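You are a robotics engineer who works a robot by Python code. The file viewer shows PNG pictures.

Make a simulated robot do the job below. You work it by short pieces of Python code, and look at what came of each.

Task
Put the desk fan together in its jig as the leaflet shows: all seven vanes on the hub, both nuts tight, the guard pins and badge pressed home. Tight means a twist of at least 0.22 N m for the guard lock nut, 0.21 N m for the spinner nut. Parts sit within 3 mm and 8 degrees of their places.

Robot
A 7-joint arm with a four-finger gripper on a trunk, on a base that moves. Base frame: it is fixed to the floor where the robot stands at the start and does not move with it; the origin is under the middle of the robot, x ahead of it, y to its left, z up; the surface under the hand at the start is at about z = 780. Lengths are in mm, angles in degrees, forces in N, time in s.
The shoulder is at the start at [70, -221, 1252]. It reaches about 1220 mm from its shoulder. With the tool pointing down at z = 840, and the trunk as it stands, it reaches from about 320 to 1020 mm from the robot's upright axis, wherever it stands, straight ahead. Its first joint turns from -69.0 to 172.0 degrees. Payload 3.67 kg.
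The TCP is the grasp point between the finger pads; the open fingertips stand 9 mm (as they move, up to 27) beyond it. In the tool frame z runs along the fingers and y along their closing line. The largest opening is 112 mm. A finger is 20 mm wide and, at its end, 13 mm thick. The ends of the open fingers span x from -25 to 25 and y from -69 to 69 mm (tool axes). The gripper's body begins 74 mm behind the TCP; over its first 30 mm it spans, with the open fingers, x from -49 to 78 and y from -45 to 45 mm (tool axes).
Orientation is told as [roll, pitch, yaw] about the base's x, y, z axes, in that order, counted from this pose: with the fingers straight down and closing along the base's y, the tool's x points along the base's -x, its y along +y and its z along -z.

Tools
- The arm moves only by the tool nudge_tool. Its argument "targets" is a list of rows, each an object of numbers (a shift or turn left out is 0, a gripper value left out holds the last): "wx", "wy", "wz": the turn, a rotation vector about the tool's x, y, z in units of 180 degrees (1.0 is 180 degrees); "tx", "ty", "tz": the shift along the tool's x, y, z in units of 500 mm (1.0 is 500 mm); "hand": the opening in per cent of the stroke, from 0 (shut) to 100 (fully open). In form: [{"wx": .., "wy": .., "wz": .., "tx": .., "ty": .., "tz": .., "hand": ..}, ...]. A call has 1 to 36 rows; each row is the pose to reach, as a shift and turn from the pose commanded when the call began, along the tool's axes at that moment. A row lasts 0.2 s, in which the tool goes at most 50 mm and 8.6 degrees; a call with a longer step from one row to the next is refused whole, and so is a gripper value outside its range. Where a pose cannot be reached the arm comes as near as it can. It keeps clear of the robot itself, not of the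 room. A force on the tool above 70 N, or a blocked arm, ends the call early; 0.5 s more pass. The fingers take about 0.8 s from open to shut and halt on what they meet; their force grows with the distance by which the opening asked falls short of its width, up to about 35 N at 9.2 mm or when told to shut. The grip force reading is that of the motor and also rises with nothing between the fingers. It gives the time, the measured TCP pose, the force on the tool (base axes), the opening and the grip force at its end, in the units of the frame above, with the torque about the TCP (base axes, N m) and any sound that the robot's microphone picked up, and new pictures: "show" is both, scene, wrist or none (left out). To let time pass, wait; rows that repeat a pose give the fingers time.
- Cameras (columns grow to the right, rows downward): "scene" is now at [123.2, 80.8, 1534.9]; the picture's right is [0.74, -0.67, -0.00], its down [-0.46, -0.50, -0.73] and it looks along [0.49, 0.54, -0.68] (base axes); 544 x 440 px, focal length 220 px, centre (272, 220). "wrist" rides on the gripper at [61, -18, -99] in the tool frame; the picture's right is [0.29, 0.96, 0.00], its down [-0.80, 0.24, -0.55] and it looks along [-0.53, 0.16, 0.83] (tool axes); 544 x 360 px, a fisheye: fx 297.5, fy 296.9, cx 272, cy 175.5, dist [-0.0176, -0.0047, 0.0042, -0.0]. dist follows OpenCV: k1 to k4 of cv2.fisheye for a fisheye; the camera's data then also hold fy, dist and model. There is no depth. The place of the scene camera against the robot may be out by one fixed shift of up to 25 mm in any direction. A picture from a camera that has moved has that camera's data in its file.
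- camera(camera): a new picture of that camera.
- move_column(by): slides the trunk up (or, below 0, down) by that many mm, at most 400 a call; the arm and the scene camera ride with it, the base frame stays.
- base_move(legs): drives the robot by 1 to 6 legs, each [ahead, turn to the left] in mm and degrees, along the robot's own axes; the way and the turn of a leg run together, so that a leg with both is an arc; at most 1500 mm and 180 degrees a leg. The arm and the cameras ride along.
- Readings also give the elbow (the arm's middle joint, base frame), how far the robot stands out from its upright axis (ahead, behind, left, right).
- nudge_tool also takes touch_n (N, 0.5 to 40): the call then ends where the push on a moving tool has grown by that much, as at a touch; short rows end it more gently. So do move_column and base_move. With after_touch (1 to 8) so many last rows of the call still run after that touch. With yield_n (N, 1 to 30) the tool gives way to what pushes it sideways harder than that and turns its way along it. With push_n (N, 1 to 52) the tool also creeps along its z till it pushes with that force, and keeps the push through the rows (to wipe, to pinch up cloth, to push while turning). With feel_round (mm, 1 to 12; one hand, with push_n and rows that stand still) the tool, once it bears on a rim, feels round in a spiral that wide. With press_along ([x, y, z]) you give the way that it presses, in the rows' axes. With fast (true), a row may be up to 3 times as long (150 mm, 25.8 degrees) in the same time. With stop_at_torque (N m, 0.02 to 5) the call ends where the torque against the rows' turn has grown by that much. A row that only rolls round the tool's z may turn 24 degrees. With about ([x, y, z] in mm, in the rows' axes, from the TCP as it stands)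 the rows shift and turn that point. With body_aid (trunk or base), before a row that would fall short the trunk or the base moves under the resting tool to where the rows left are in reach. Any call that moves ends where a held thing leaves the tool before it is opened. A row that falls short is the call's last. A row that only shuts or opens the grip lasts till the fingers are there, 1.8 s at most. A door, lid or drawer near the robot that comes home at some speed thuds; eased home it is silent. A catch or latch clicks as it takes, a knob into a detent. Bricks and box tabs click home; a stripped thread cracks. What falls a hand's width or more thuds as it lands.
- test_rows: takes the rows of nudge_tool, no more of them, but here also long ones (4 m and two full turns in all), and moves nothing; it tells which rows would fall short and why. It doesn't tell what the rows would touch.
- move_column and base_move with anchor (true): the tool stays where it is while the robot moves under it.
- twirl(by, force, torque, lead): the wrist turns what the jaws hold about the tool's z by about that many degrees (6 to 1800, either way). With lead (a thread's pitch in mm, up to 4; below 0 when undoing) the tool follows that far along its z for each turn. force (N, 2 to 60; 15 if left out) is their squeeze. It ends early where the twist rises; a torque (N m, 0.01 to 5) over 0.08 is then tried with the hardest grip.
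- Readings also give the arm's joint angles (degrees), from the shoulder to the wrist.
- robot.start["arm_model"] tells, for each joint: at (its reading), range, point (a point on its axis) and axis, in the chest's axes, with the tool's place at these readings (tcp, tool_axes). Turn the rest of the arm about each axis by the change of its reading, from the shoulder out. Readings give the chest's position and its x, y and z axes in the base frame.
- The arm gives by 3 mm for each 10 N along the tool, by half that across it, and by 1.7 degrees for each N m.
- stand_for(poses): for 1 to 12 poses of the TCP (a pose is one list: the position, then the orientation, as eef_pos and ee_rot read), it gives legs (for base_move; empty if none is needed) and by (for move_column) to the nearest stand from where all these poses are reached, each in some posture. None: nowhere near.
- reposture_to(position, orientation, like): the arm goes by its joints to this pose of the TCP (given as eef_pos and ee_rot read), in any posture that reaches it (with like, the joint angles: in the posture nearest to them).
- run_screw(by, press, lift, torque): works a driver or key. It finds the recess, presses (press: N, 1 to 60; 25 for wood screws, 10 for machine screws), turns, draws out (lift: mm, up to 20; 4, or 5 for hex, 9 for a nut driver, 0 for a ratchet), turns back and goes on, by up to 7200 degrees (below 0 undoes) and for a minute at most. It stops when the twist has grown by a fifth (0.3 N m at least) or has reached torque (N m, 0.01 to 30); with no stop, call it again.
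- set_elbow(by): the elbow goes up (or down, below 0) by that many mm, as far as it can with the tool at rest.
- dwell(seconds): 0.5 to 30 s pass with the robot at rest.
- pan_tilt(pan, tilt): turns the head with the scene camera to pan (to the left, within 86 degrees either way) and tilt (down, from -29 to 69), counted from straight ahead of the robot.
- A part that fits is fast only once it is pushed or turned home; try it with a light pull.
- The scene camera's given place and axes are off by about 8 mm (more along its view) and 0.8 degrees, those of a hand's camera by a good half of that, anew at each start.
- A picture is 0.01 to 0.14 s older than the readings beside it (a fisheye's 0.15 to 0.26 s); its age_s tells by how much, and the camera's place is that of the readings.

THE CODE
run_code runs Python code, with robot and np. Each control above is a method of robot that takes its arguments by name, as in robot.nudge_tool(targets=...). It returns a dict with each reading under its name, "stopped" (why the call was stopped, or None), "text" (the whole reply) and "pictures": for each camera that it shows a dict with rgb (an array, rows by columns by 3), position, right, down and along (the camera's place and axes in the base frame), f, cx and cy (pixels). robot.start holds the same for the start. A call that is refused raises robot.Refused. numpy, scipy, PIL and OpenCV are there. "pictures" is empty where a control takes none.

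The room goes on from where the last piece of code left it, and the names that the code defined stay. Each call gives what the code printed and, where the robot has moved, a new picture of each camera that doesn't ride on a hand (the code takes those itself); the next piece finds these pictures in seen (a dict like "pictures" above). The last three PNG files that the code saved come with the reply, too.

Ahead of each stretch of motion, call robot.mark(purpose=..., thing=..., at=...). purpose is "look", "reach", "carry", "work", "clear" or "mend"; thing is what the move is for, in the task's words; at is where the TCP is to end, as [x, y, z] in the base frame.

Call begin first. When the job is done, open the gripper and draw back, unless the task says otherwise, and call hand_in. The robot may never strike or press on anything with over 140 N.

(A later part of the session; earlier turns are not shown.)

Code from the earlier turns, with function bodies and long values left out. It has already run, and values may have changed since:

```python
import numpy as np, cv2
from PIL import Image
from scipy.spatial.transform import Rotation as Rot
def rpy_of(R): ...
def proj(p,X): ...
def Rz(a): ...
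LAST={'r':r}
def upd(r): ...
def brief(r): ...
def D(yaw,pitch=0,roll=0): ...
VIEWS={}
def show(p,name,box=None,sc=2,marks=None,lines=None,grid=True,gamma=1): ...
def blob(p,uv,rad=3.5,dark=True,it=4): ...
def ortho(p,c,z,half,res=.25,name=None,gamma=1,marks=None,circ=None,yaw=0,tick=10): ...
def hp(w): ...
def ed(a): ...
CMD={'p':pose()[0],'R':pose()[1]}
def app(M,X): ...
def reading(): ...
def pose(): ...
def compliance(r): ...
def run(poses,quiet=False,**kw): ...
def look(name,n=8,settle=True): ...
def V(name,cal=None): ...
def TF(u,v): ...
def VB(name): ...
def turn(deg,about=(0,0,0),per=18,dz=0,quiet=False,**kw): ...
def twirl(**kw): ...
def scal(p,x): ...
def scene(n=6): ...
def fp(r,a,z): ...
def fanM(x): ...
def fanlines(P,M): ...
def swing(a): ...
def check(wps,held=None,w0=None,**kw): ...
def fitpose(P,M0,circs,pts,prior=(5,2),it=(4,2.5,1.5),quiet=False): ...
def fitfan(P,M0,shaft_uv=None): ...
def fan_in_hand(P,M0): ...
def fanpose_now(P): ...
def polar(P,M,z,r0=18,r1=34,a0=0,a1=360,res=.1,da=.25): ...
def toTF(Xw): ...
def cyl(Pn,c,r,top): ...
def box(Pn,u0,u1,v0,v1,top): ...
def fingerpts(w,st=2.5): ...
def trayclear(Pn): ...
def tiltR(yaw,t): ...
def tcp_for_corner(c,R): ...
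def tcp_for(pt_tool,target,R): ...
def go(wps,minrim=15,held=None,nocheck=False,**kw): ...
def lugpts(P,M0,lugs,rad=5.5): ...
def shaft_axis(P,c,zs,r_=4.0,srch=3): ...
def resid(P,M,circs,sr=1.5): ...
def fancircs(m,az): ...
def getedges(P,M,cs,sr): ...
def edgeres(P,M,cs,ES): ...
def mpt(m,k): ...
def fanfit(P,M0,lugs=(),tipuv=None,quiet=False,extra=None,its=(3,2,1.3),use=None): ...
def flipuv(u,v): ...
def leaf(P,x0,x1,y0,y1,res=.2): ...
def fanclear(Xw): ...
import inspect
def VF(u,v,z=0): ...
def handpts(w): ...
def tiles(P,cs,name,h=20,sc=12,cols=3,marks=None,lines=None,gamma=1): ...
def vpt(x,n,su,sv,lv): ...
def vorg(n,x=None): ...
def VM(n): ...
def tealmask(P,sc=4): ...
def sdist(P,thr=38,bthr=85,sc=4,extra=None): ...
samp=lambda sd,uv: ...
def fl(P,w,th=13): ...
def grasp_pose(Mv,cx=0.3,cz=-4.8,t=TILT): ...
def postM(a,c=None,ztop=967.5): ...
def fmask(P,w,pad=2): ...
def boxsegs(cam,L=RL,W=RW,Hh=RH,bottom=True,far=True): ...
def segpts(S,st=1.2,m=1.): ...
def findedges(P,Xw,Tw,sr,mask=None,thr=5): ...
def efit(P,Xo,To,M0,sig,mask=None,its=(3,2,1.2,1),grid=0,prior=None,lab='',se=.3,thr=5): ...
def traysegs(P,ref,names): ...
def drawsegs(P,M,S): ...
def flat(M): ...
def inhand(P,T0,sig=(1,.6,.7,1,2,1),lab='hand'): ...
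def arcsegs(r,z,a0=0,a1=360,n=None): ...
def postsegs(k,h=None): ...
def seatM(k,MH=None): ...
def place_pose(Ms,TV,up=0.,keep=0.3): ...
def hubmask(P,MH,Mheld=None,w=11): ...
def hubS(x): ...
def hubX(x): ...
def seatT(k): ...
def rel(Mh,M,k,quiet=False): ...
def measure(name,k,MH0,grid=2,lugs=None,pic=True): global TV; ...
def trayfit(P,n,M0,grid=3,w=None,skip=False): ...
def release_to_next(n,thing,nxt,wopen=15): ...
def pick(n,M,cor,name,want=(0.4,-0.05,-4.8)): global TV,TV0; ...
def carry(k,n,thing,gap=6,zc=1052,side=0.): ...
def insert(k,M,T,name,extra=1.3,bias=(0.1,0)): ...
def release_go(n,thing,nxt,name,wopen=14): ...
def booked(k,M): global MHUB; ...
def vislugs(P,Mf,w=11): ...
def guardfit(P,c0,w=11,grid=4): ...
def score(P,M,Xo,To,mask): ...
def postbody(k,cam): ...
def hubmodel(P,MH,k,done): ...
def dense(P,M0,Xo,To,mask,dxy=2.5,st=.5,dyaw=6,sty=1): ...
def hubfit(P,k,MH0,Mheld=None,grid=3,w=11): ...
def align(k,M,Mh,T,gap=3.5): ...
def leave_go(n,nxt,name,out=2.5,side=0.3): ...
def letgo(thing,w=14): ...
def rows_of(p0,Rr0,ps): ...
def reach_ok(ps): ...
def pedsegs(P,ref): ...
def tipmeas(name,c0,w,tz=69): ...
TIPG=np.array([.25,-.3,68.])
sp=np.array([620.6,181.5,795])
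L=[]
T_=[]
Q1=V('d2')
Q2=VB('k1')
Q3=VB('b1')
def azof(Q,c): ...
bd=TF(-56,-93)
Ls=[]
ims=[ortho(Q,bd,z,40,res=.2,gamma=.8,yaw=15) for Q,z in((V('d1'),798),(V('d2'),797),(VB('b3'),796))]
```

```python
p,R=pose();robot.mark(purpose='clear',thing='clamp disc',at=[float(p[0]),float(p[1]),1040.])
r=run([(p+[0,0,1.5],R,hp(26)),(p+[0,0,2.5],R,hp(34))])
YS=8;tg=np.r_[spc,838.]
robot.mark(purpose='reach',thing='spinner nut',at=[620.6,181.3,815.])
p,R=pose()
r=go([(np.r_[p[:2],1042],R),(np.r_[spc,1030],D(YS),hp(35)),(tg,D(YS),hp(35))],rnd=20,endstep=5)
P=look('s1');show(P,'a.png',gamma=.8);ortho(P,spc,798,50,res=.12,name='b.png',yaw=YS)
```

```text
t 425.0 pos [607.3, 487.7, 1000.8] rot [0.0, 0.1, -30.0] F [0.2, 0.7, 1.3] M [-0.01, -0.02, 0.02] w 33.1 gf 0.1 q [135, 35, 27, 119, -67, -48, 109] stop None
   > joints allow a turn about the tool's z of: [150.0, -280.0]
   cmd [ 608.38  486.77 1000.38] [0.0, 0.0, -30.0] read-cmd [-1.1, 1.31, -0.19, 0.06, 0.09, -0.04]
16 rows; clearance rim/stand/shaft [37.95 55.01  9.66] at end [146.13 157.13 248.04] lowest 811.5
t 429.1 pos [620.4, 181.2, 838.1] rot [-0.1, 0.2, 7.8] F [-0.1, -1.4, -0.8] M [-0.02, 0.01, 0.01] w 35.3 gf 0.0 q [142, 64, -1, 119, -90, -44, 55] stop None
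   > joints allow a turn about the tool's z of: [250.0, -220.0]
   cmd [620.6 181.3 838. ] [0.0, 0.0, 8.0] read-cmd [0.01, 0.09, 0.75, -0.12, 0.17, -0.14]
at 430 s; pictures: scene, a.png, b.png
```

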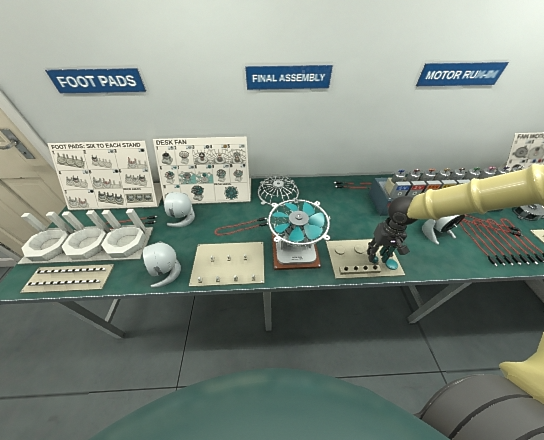

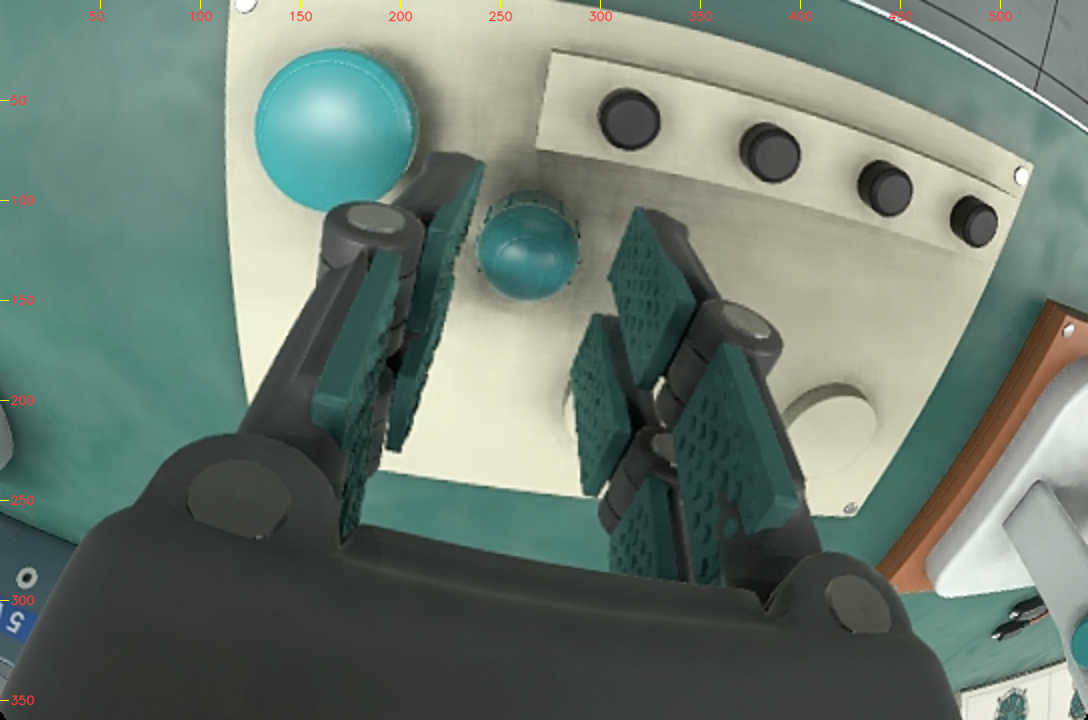

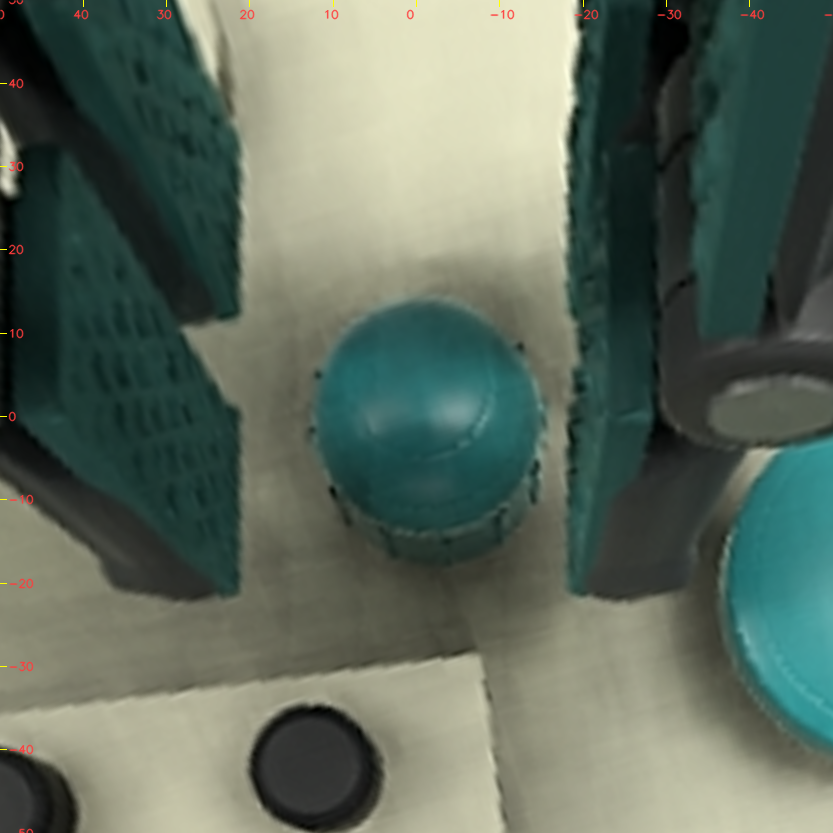

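```python
c=spc-1.3*ed(YS+90)[:2]
r=go([(np.r_[c,830],D(YS)),(np.r_[c,815.7],D(YS))],step=8,endstep=2,rnd=3,touch_n=5)
assert not r['stopped']
p,R=pose();r=run([(p,R,hp(30)),(p,R,hp(25)),(p,R,hp(20)),(p,R,hp(17.5))])
P=look('s2',settle=False);show(P,'a.png',box=(190,60,350,200),sc=6,gamma=.7);ortho(P,p,p[2]-18,25,res=.06,name='b.png',yaw=YS,gamma=.7,tick=5)
uvs=np.array([blob(P,(0,0),3)]) if 0 else None
show(P,'c.png',gamma=.8)
```

```text
6 rows; clearance rim/stand/shaft [143.58 157.27 248.11] at end [143.58 158.43 248.36] lowest 789.2
t 431.1 pos [620.4, 179.8, 817.0] rot [-0.1, 0.2, 7.8] F [-0.1, -0.6, 0.7] M [-0.02, -0.02, 0.0] w 35.3 gf 0.1 q [138, 64, 1, 118, -92, -42, 56] stop None
   > joints allow a turn about the tool's z of: [110.0, -220.0]
   cmd [620.78 180.01 815.7 ] [0.0, 0.0, 8.0] read-cmd [-0.22, -0.29, 1.01, -0.11, 0.11, -0.17]
t 433.1 pos [620.9, 180.1, 816.7] rot [0.0, 0.3, 7.8] F [0.1, 0.2, 0.3] M [-0.02, 0.04, -0.01] w 25.6 gf 20.5 q [138, 64, 1, 118, -91, -42, 55] stop None
   > mean force: [0.02, 0.02, 0.25]
   > joints allow a turn about the tool's z of: [110.0, -220.0]
   cmd [620.78 180.01 815.7 ] [0.0, 0.0, 8.0] read-cmd [0.14, 0.25, 1.13, 0.01, 0.28, -0.16]
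at 433 s; pictures: scene, a.png, b.png, c.png
```

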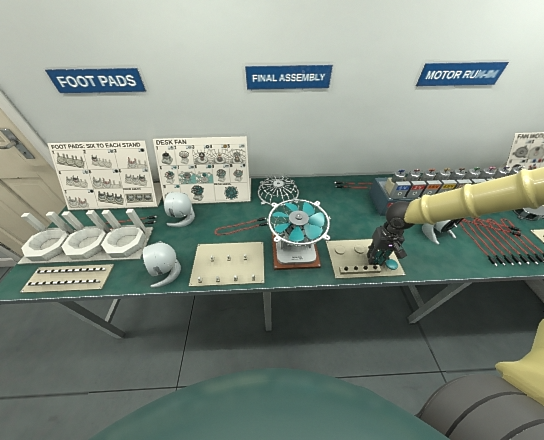

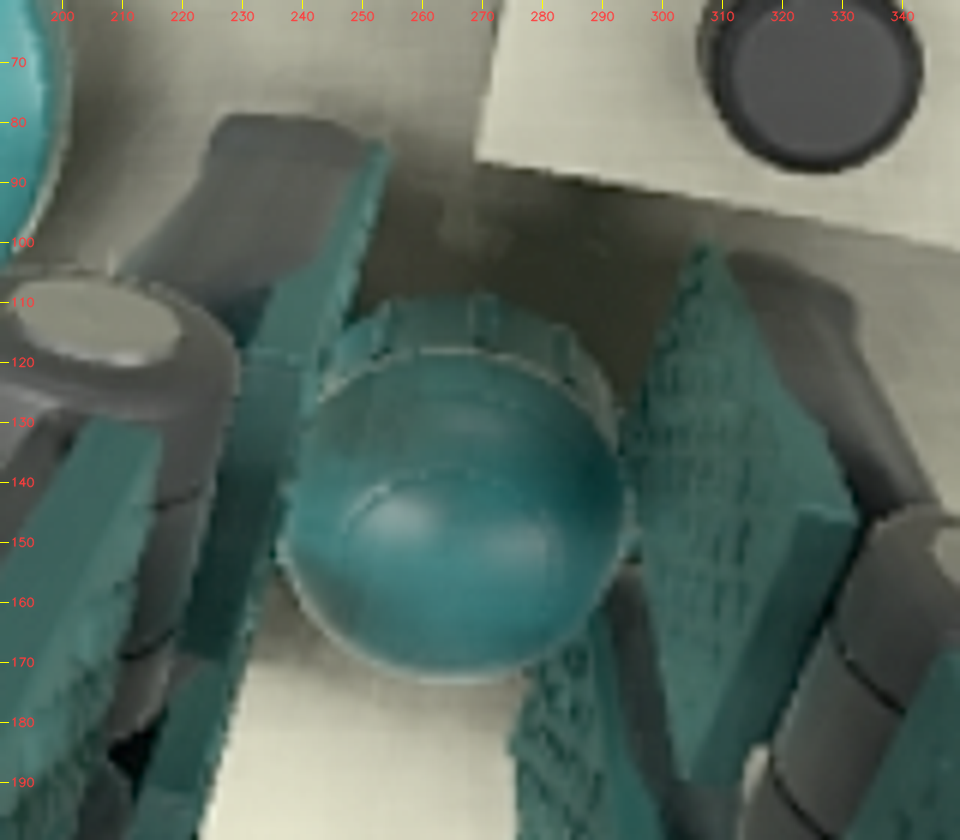

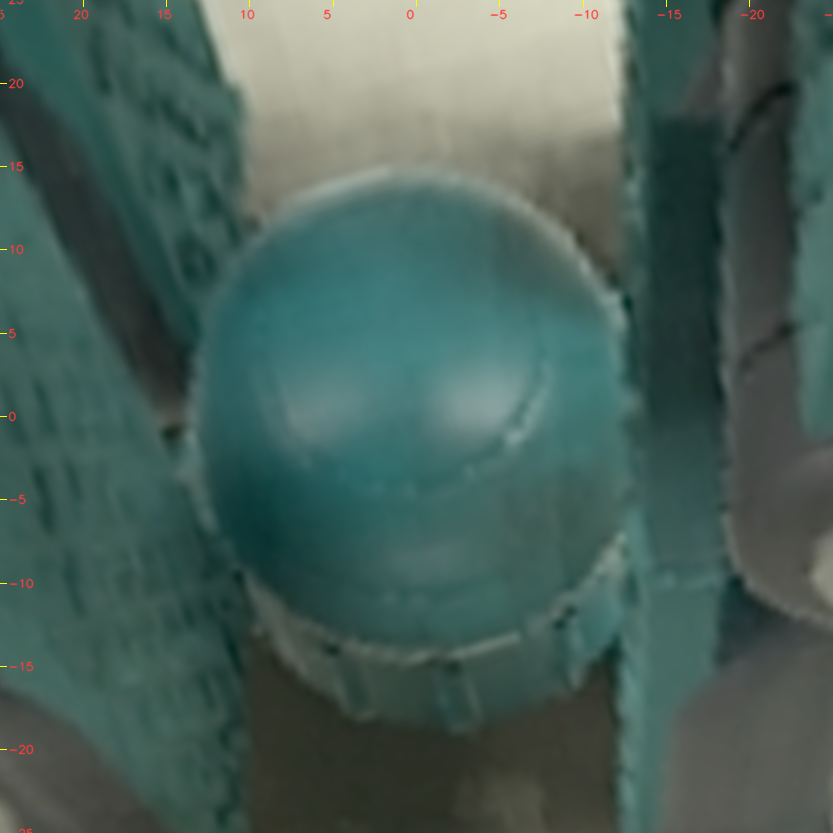

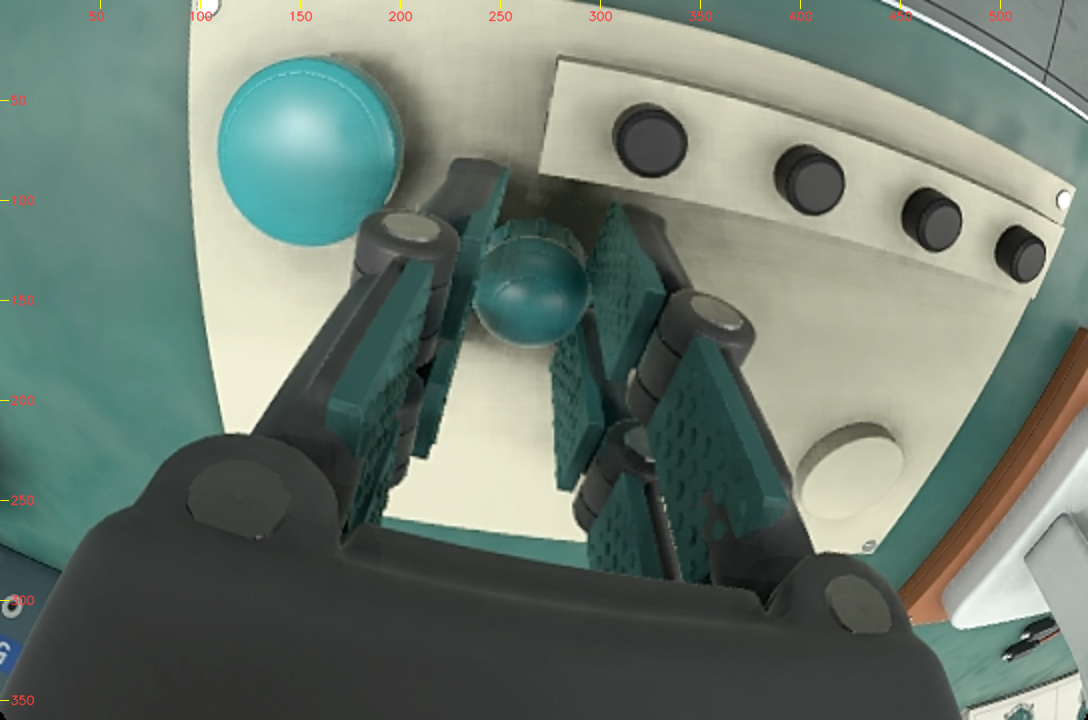

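```python
def tipmeas(name,c0,w):
    P=look(name);Mg,S=guardfit(P,c0,w=w,grid=3);tip=app(Mg,TIPG);tt=P['Rt'].T@(tip-P['tcp']);print('tip',tip,'in tool',tt);return P,Mg,tt
SPTS=np.array([(14*np.cos(a),14*np.sin(a),31) for a in np.radians(np.arange(0,360,30))]+[(0,0,31)])
p,R=pose();tg=np.array([607.6,486.6,1029.])
robot.mark(purpose='carry',thing='spinner nut',at=[607.6,486.6,1020.])
wps=[(np.r_[p[:2],1048],D(-5)),(np.r_[tg[:2],1048],D(-30)),(tg,D(-30))]
r=go(wps,held=SPTS,rnd=25,endstep=4)
P,Mg,tt=tipmeas('s3',[607,486.5,923],26)
show(P,'a.png',gamma=.8);ortho(P,P['tcp'],P['tcp'][2]-19.8,25,res=.08,name='b.png',yaw=-30,gamma=.7,tick=5,circ=[(P['tcp'],13.3)])
```

```text
17 rows; clearance rim/stand/shaft [45. 73.  7.] at end [64.2 73.   7. ] lowest 790.9
t 437.0 pos [607.5, 488.7, 1028.1] rot [-0.2, -0.1, -29.7] F [-0.9, 1.0, -0.3] M [-0.04, 0.01, -0.01] w 25.6 gf 20.1 q [143, 22, 15, 119, -48, -38, 95] stop None
   > joints allow a turn about the tool's z of: [140.0, -280.0]
   cmd [ 607.6  486.6 1029. ] [0.0, 0.0, -30.0] read-cmd [-0.68, 1.9, -0.58, -0.2, 0.01, 0.33]
guard dx [ 0.96  0.04 -0.18  0.26 -0.1  -0.26] sd [0.07 0.06 0.06 0.12 0.11 0.06] n 208 / 472 med 0.12
tip [608.19 486.23 990.81] in tool [-0.7  -0.03 38.19]
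at 437 s; pictures: scene, a.png, b.png
```

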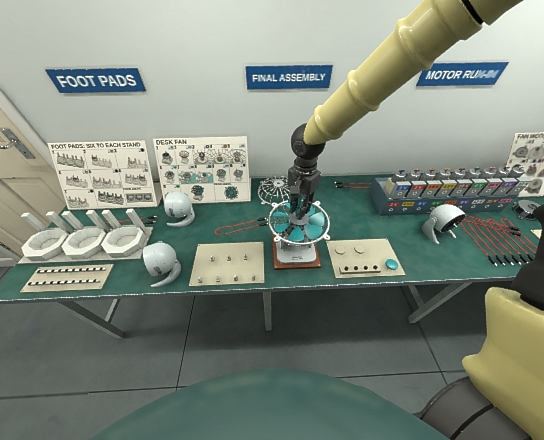

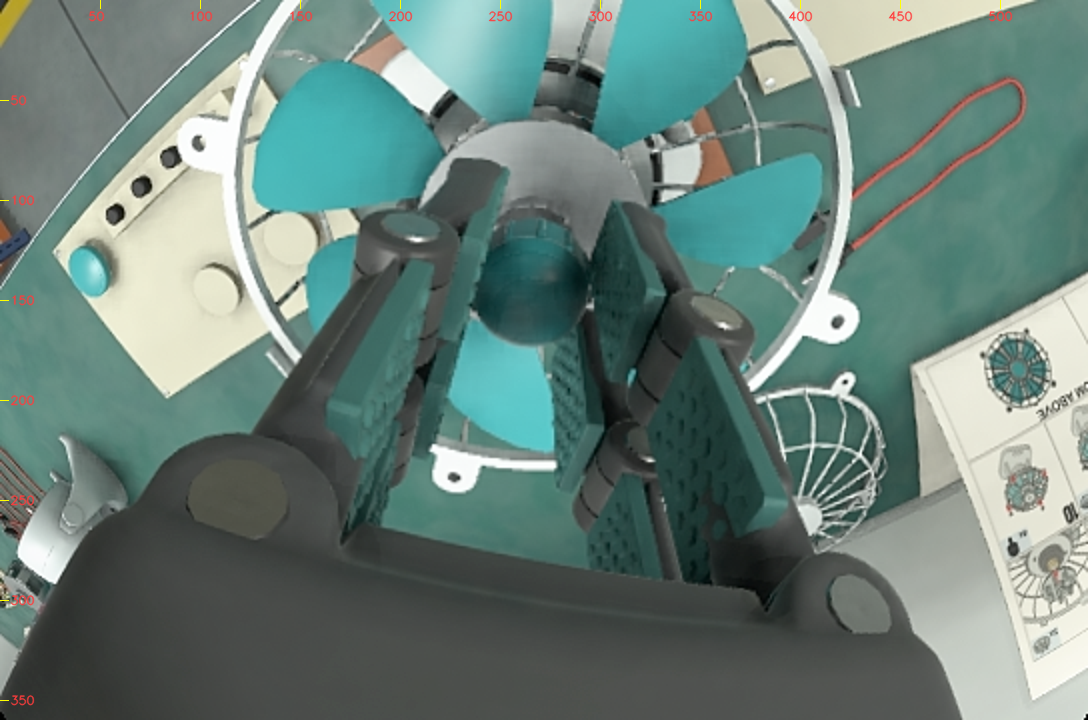

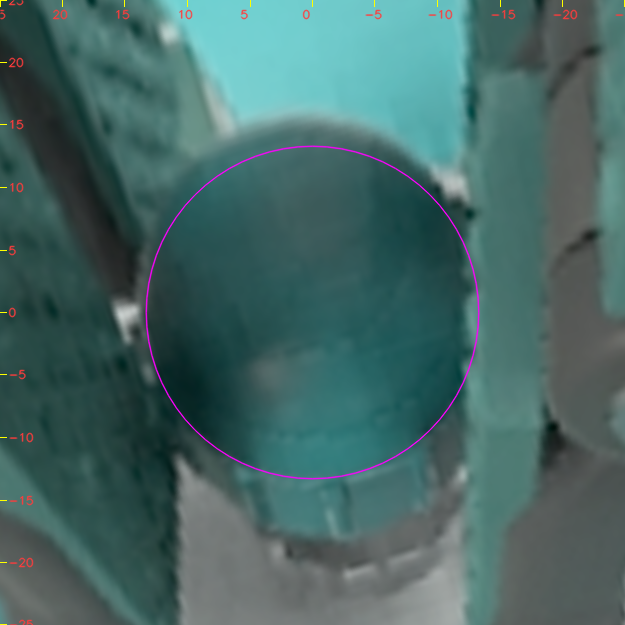

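```python
p,R=pose();d=R@np.array([-.7,-.3,0])
r=run([(p+d+[0,0,-z],R) for z in(2.5,5,7,9,11,13,15,17)],touch_n=4.5)
P,Mg,tt=tipmeas('s4',Mg[:3,3],26);brief(LAST['r'])
show(P,'a.png',box=(190,40,350,210),sc=5,gamma=.7)
```

```text
t 439.4 pos [607.5, 488.2, 1016.6] rot [-0.1, 0.0, -29.7] F [-2.0, 3.4, -0.5] M [0.08, 0.05, 0.04] w 25.6 gf 20.3 q [142, 22, 15, 119, -48, -36, 95] stop stopped in row 7: the force on the tool changed by as much as was asked; the commanded pose now lies on the row's line, as far along as the tool got
   > joints allow a turn about the tool's z of: [150.0, -280.0]
   > stopped in row 7: the force on the tool changed by as much as was asked; the commanded pose now lies on the row's line, as far along as the tool got
   cmd [ 608.06  485.99 1016.45] [0.0, 0.0, -30.0] read-cmd [0.25, 2.04, 0.02, -0.08, 0.01, 0.37]
guard dx [-0.45 -0.2  -0.28  0.23 -0.15 -0.31] sd [0.07 0.06 0.06 0.12 0.11 0.06] n 209 / 472 med 0.13
tip [607.75 485.94 990.54] in tool [ 0.25 -0.2  25.91]
t 439.9 pos [607.5, 488.2, 1016.6] rot [-0.1, 0.0, -29.7] F [-2.1, 3.8, -0.5] M [0.07, 0.02, 0.01] w 25.6 gf 20.5 q [142, 22, 15, 119, -48, -36, 95] stop None
   > mean force: [-1.81, 4.22, 0.55]
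at 440 s; pictures: scene, a.png
```

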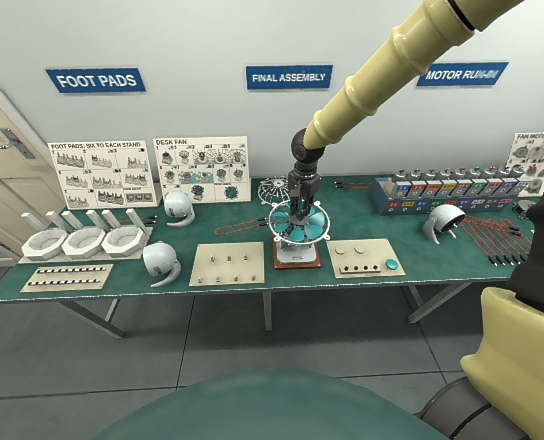

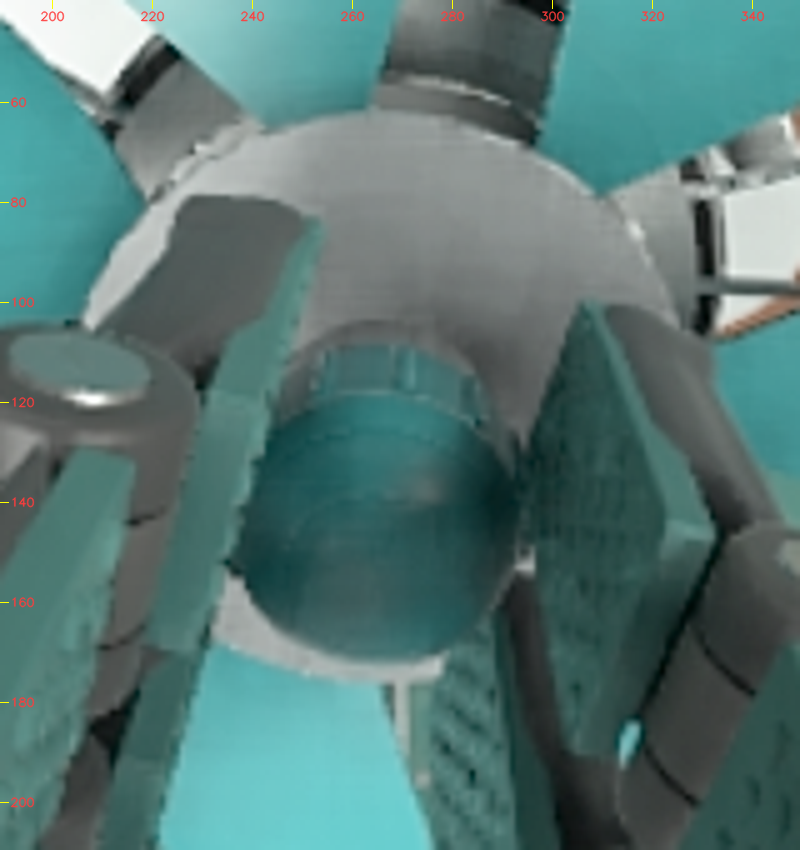

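```python
robot.mark(purpose='work',thing='spinner nut',at=[607.7,486.7,1010.])
p,R=pose();d=np.array([-.3,.7,0])
r=run([(p+d,R)]*3,push_n=4)
P,Mg,tt=tipmeas('s5',Mg[:3,3],26);brief(LAST['r'])
```

```text
t 440.7 pos [607.5, 488.2, 1016.5] rot [-0.1, -0.1, -29.7] F [-0.1, 1.3, 5.6] M [0.0, 0.06, 0.02] w 25.6 gf 20.7 q [142, 22, 15, 119, -48, -36, 95] stop None
   > mean force: [-0.9, 1.23, 4.64]
   > joints allow a turn about the tool's z of: [150.0, -280.0]
   cmd [ 607.76  486.69 1015.01] [0.0, 0.0, -30.0] read-cmd [0.53, 1.37, 1.39, -0.14, -0.05, 0.35]
guard dx [-0.1   0.83 -1.43  0.27 -0.13 -0.3 ] sd [0.07 0.06 0.06 0.11 0.1  0.06] n 209 / 472 med 0.12
tip [607.47 486.67 989.1 ] in tool [ 0.24 -0.16 25.91]
t 441.2 pos [607.5, 488.2, 1016.5] rot [-0.2, -0.1, -29.7] F [0.1, 1.4, 5.8] M [-0.01, 0.04, 0.02] w 25.6 gf 19.8 q [142, 22, 15, 119, -48, -36, 95] stop None
   > mean force: [-0.69, 0.88, 6.28]
at 441 s; pictures: scene
```

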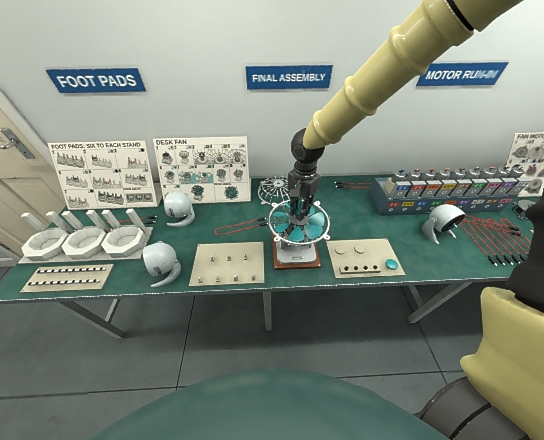

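```python
r=turn(-240,per=15,push_n=4,stop_at_torque=0.12)
P,Mg,tt=tipmeas('s6',Mg[:3,3]+[0,0,.5],26);brief(LAST['r'])
show(P,'a.png',gamma=.7)
```

```text
t 442.1 pos [608.4, 487.8, 1014.9] rot [-0.4, -0.2, -22.5] F [0.6, -2.8, -0.1] M [0.05, -0.02, -0.02] w 25.5 gf 20.6 q [142, 22, 15, 119, -49, -36, 88] stop stopped in row 2: the torque grew by the amount asked; the commanded pose is now the measured one
   > joints allow a turn about the tool's z of: [150.0, -280.0]
   > stopped in row 2: the torque grew by the amount asked; the commanded pose is now the measured one
   turned -7.5 cmd [ 607.76  486.69 1015.48] [0.0, 0.0, -22.48] read-cmd [ 0.74  0.94 -0.03]
guard dx [-0.11  0.08  0.54  0.25 -0.12 -0.05] sd [0.07 0.05 0.06 0.12 0.09 0.05] n 215 / 472 med 0.12
tip [607.35 486.76 990.14] in tool [ 0.4  -0.09 25.34]
t 442.8 pos [607.5, 487.9, 1014.4] rot [-0.3, 0.0, -22.5] F [0.0, -1.1, -0.1] M [0.02, 0.03, -0.02] w 24.6 gf 20.3 q [142, 23, 16, 119, -50, -37, 89] stop None
   > mean force: [-0.66, 0.19, 0.47]
at 443 s; pictures: scene, a.png
```

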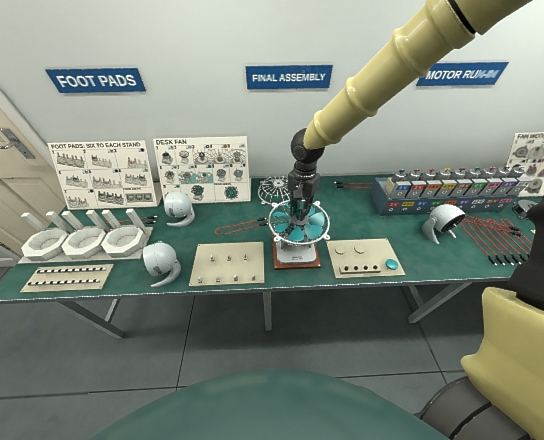

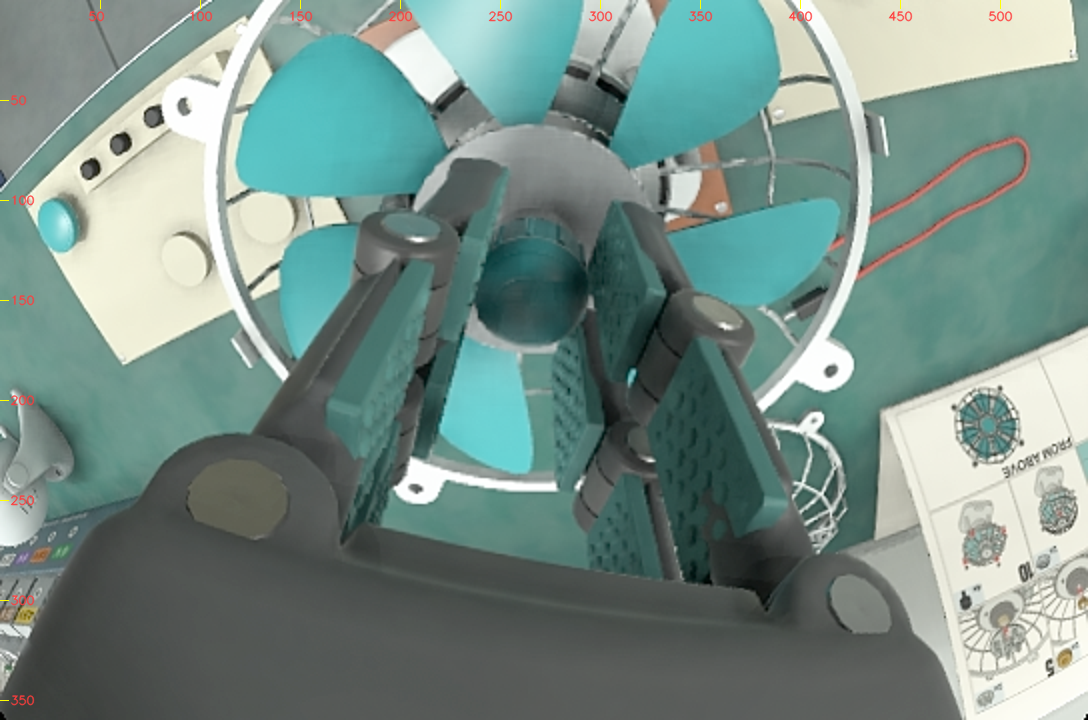

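```python
ims=[]
for nm in('s3','s5','s6'):
    Q=V(nm);ims.append(ortho(Q,Q['tcp'],Q['tcp'][2]-19.8,24,res=.1,yaw=rpy_of(Q['Rt'])[2],gamma=.55,tick=5))
Image.fromarray(np.hstack(ims)).save('a.png')
T_=[]
for nm in('s3','s5','s6'):
    show(V(nm),'t.png',box=(232,98,302,180),sc=7,gamma=.55);T_.append(np.array(Image.open('t.png')))
Image.fromarray(np.hstack(T_)).save('b.png')
print(r['text'])
```

```text
clock: 442.1
eef_pos: [608.4, 487.8, 1014.9]
ee_rot: [-0.4, -0.2, -22.5]
ft_force: [0.6, -2.8, -0.1]
moment: [0.05, -0.02, -0.02]
gripper_width: 25.5
grip_force: 20.6
joint angles: [142.1, 22.0, 14.8, 118.8, -48.7, -36.5, 88.2]
elbow: [457.0, 224.6, 1608.6]
joints allow a turn about the tool's z of: [150.0, -280.0]
trunk travel left (down, up): [-696.0, 144.0]
robot x, y, heading: [-68.3, 430.3, 24.6]
stands out: [714.0, 280.0, 300.0, 489.0]
chest position: [-72.6, 432.1, 1248.4]
chest axes: [[0.9101, 0.4144, -0.0002], [-0.4144, 0.9101, -0.0018], [-0.0006, 0.0017, 1.0]]
head pan, tilt: [-11.9, 48.0]
stopped in row 2: the torque grew by the amount asked; the commanded pose is now the measured one
at 443 s; pictures: a.png, t.png, b.png
```

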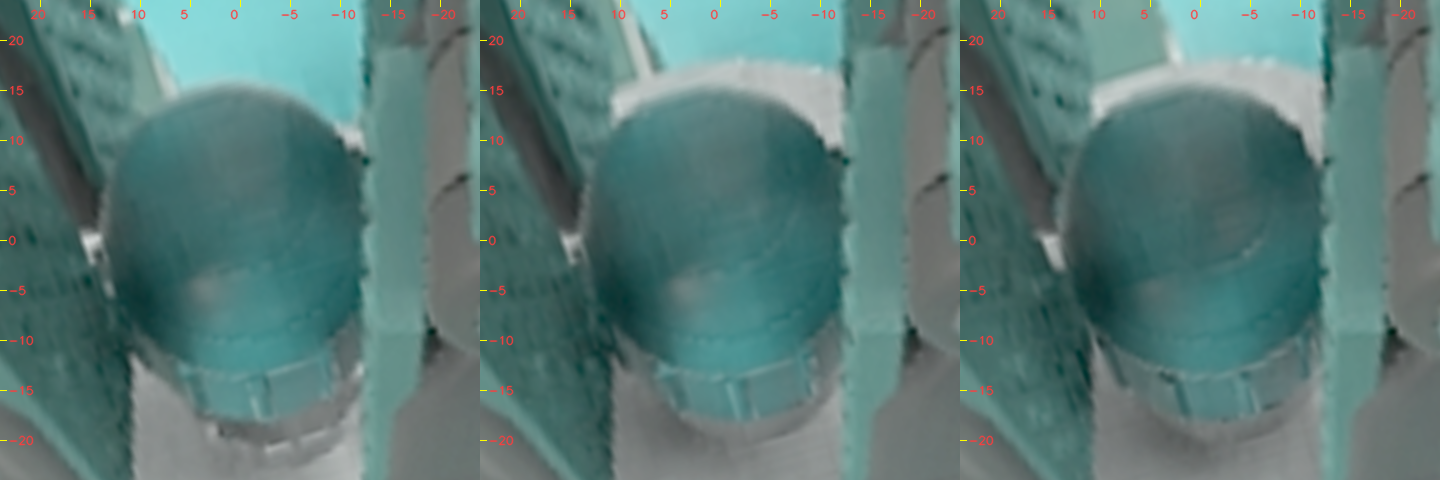

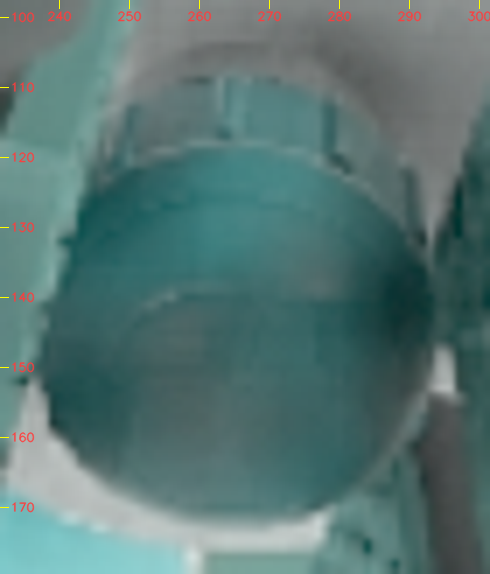

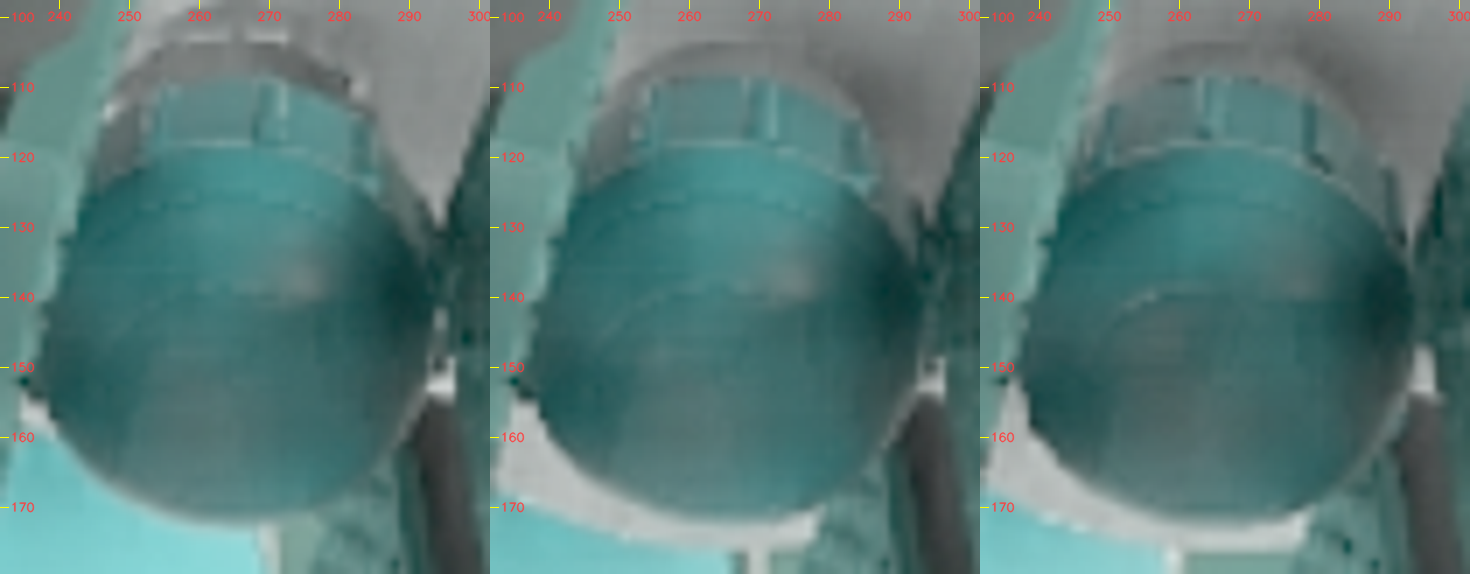

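```python
def turn2(angs,**kw):
    p0,Rr0=pose();r=upd(robot.nudge_tool(targets=[dict(wz=float(a/180)) for a in angs],**kw));p,R=reading();a=deg=angs[-1]
    if r['stopped']:
        a=np.degrees(Rot.from_matrix(Rr0.T@R).as_rotvec()[2]);a=a+360*round((deg/2-a)/360)
    Rn=Rr0@Rz(a);pn=p0.copy()
    if 'push_n' in kw: pn=pn+Rn[:,2]*((p-compliance(r)-pn)@Rn[:,2])
    CMD['p'],CMD['R']=pn,Rn;brief(r);print('   turned',round(a,1),'cmd',pn,np.round(rpy_of(Rn),2).tolist(),'read-cmd',p-pn);return r
def ramp(deg,per=15,first=(2,5,9)):
    s=np.sign(deg);a=0;out=[]
    for st in list(first)+[per]*40:
        a=min(abs(deg),a+st);out.append(s*a)
        if a>=abs(deg):break
    return out
r=turn2(ramp(-200),push_n=4,stop_at_torque=0.14)
P,Mg,tt=tipmeas('s7',Mg[:3,3],25);brief(LAST['r'])
show(P,'a.png',gamma=.7)
```

```text
t 446.4 pos [607.6, 487.8, 1014.5] rot [0.4, 0.1, 177.5] F [-0.5, 0.8, 6.5] M [0.1, -0.05, -0.02] w 24.6 gf 20.6 q [131, 42, 36, 119, -73, -58, -96] stop None
   > joints allow a turn about the tool's z of: [350.0, -80.0]
   turned -200 cmd [ 607.76  486.69 1013.64] [0.0, 0.0, 177.52] read-cmd [0.69 1.3  1.95]
guard dx [ 1.23 -0.53 -2.08  0.13  0.01 -0.01] sd [0.13 0.07 0.09 0.18 0.21 0.28] n 107 / 472 med 0.12
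tip [608.79 486.75 988.06] in tool [ 1.03 -0.1  25.58]
t 446.9 pos [607.6, 487.8, 1014.5] rot [0.4, 0.1, 177.5] F [-1.4, 0.7, 6.0] M [0.11, 0.0, -0.03] w 24.6 gf 20.5 q [131, 42, 36, 119, -73, -58, -96] stop None
   > mean force: [-0.98, 1.63, 6.31]
at 447 s; pictures: scene, a.png
```

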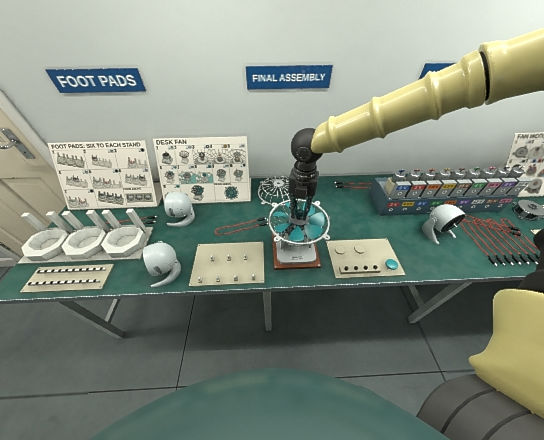

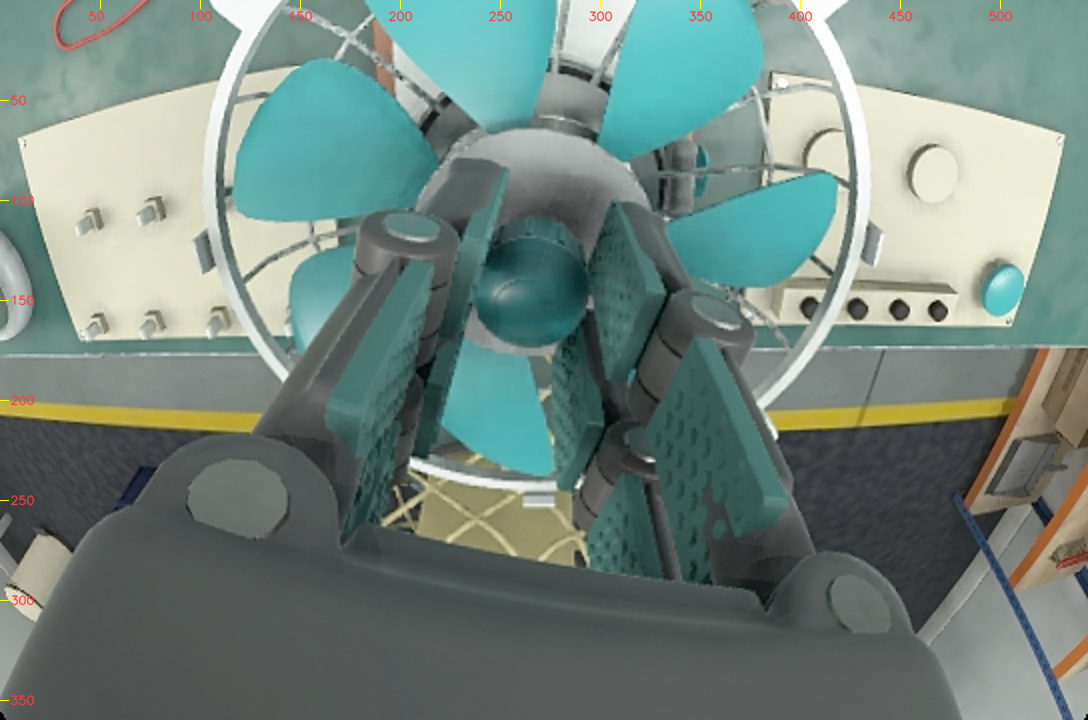

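```python
r=turn2(ramp(250,per=18),push_n=4,stop_at_torque=0.16)
P,Mg,tt=tipmeas('s8',np.array([607.8,486.8,921.]),25);brief(LAST['r'])
show(P,'a.png',gamma=.7)
```

```text
t 451.1 pos [607.4, 488.4, 1013.8] rot [-0.1, 0.0, -72.8] F [-2.2, 1.0, 3.6] M [0.21, 0.02, 0.01] w 24.6 gf 20.3 q [145, 0, -1, 119, 1, -26, 95] stop None
   > joints allow a turn about the tool's z of: [80.0, -330.0]
   turned 250 cmd [ 607.76  486.69 1013.18] [0.0, 0.0, -72.48] read-cmd [0.11 1.23 1.08]
guard dx [ 0.03  0.92 -0.41  0.07 -0.14  0.26] sd [0.07 0.09 0.08 0.16 0.17 0.12] n 163 / 472 med 0.12
tip [607.78 487.36 988.59] in tool [ 0.63  0.22 24.59]
t 451.6 pos [607.4, 488.4, 1013.8] rot [-0.1, -0.1, -72.9] F [-1.7, 1.7, 3.3] M [0.13, 0.03, 0.0] w 24.6 gf 19.9 q [145, 0, -1, 119, 1, -26, 95] stop None
   > mean force: [-1.81, 1.82, 2.95]
at 452 s; pictures: scene, a.png
```

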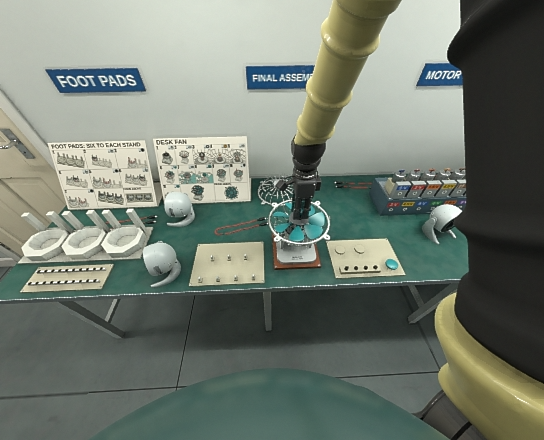

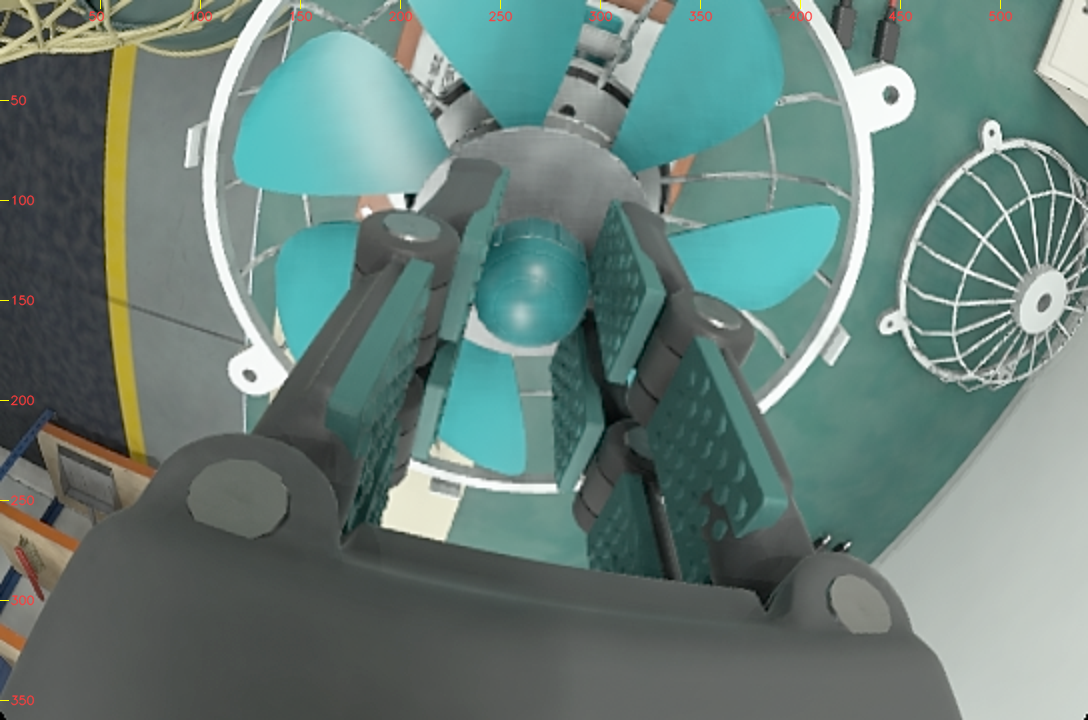

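```python
r=twirl(by=540,lead=1.5,force=15,torque=0.28)
P,Mg,tt=tipmeas('s9',np.array([607.8,487.2,921.5]),33);brief(LAST['r'])
show(P,'a.png',gamma=.7)
def spinz(P,Mg,name='b.png'):
    c=app(Mg,TIPG);az=azof(P,c)
    ims=[ortho(P,c,c[2]+dz,20,res=.1,yaw=rpy_of(P['Rt'])[2],gamma=.6,tick=5,circ=[(c,13.3)]) for dz in(0,2,4)];Image.fromarray(np.hstack(ims)).save(name)
spinz(P,Mg)
```

```text
t 488.4 pos [609.0, 487.7, 1012.1] rot [-0.4, 0.0, -73.4] F [0.5, -0.6, 0.8] M [0.03, 0.01, 0.01] w 37.6 gf 0.0 q [144, -5, -4, 119, 14, -27, 85] stop None
   > mean force: [-0.37, -0.01, -0.3]
   > fingers rolled: 540.0
   > strokes: 4
   cmd [ 607.76  486.69 1012.18] -73.3857086723283 read-cmd [0.52 1.6  0.  ] [ -0.45  -0.   -73.39]
guard dx [ 0.67 -0.08  0.05  0.15 -0.36  0.06] sd [0.07 0.1  0.08 0.15 0.17 0.12] n 164 / 472 med 0.14
tip [608.42 486.79 989.55] in tool [-0.09  0.67 22.63]
t 488.9 pos [608.9, 487.9, 1012.2] rot [-0.4, 0.0, -73.4] F [1.0, -0.2, 0.6] M [0.01, -0.02, 0.02] w 37.6 gf 0.0 q [144, -5, -4, 119, 14, -27, 85] stop None
   > mean force: [-0.38, -0.18, -0.07]
at 489 s; pictures: scene, a.png, b.png
```

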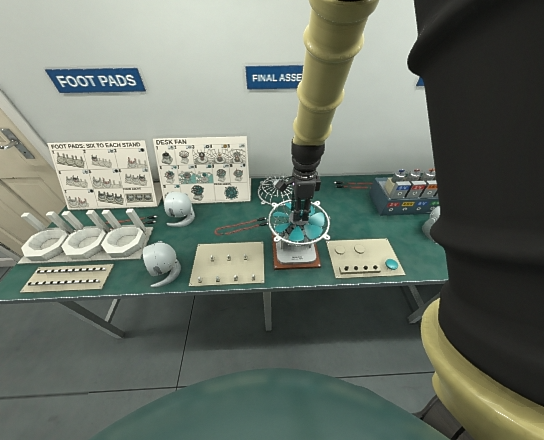

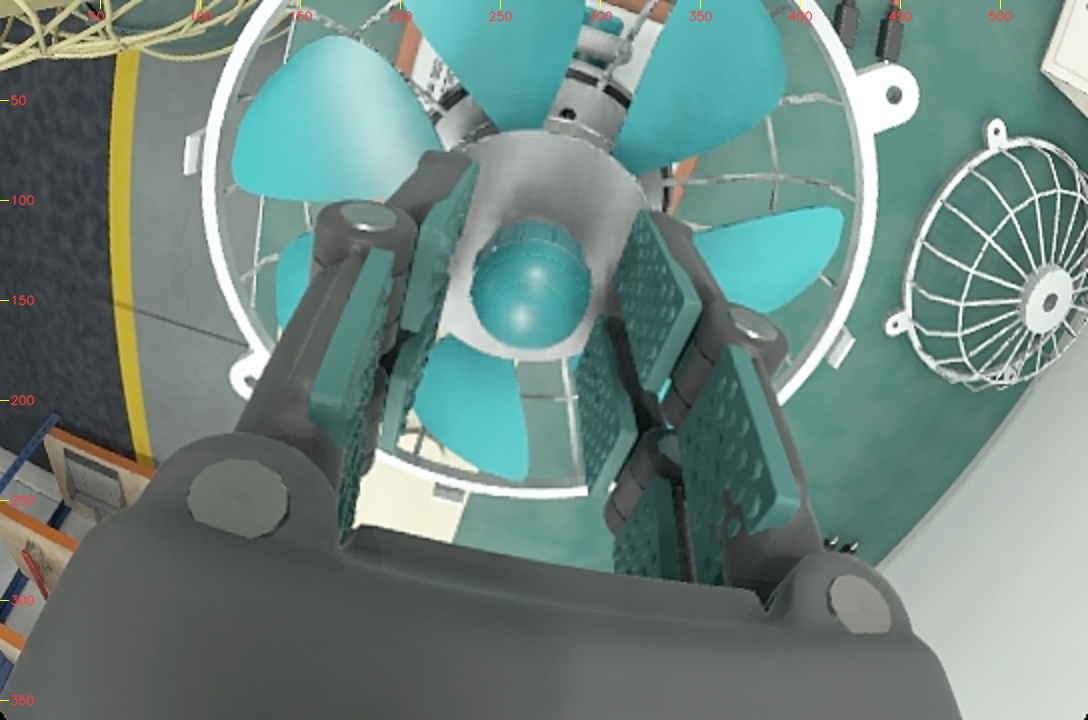

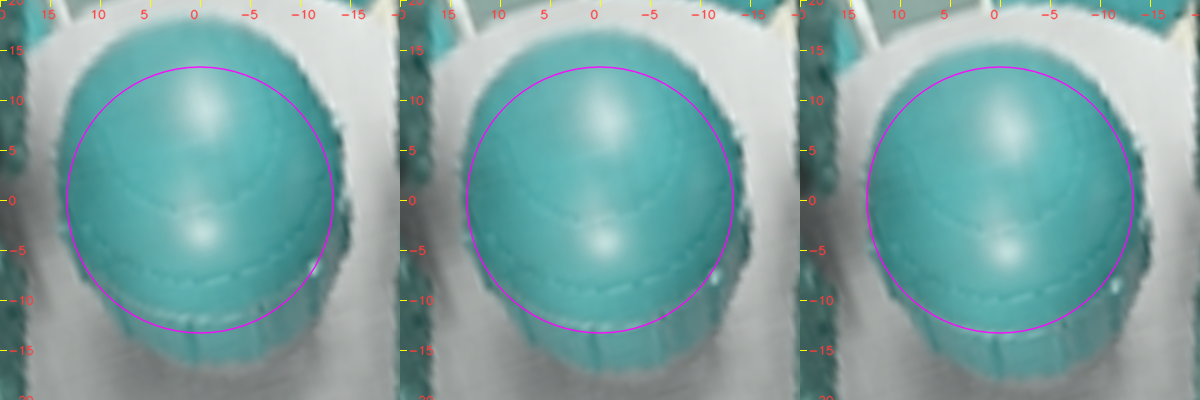

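```python
r=twirl(by=1300,lead=1.2,force=15,torque=0.28)
P,Mg,tt=tipmeas('s10',np.array([608.2,487.0,921.5]),36);brief(LAST['r'])
show(P,'a.png',gamma=.7);spinz(P,Mg)
```

```text
t 541.5 pos [607.9, 487.8, 1010.7] rot [0.1, 0.9, 12.2] F [0.1, -0.3, -0.2] M [0.04, 0.02, 0.01] w 37.6 gf 0.1 q [144, 8, 4, 118, -19, -28, 28] stop the twist at the wrist rose to the torque asked for
   > mean force: [-0.32, 0.29, 0.03]
   > fingers rolled: 677.0
   > strokes: 6
   > stopped: the twist at the wrist rose to the torque asked for
   cmd [ 607.76  486.69 1010.52] 12.202651352534144 read-cmd [0.65 1.03 0.  ] [ 0.02  0.85 12.2 ]
guard dx [-0.41  0.08  1.2   0.04 -0.62  0.67] sd [0.11 0.07 0.08 0.18 0.17 0.13] n 153 / 472 med 0.14
tip [607.41 486.51 990.7 ] in tool [ 0.38 -0.11 19.81]
t 542.0 pos [607.9, 487.8, 1010.8] rot [0.1, 0.9, 12.1] F [0.0, -0.2, 0.3] M [0.0, 0.02, 0.0] w 37.6 gf 0.1 q [144, 8, 4, 118, -19, -28, 28] stop None
   > mean force: [-0.33, -0.09, -0.08]
at 542 s; pictures: scene, a.png, b.png
```

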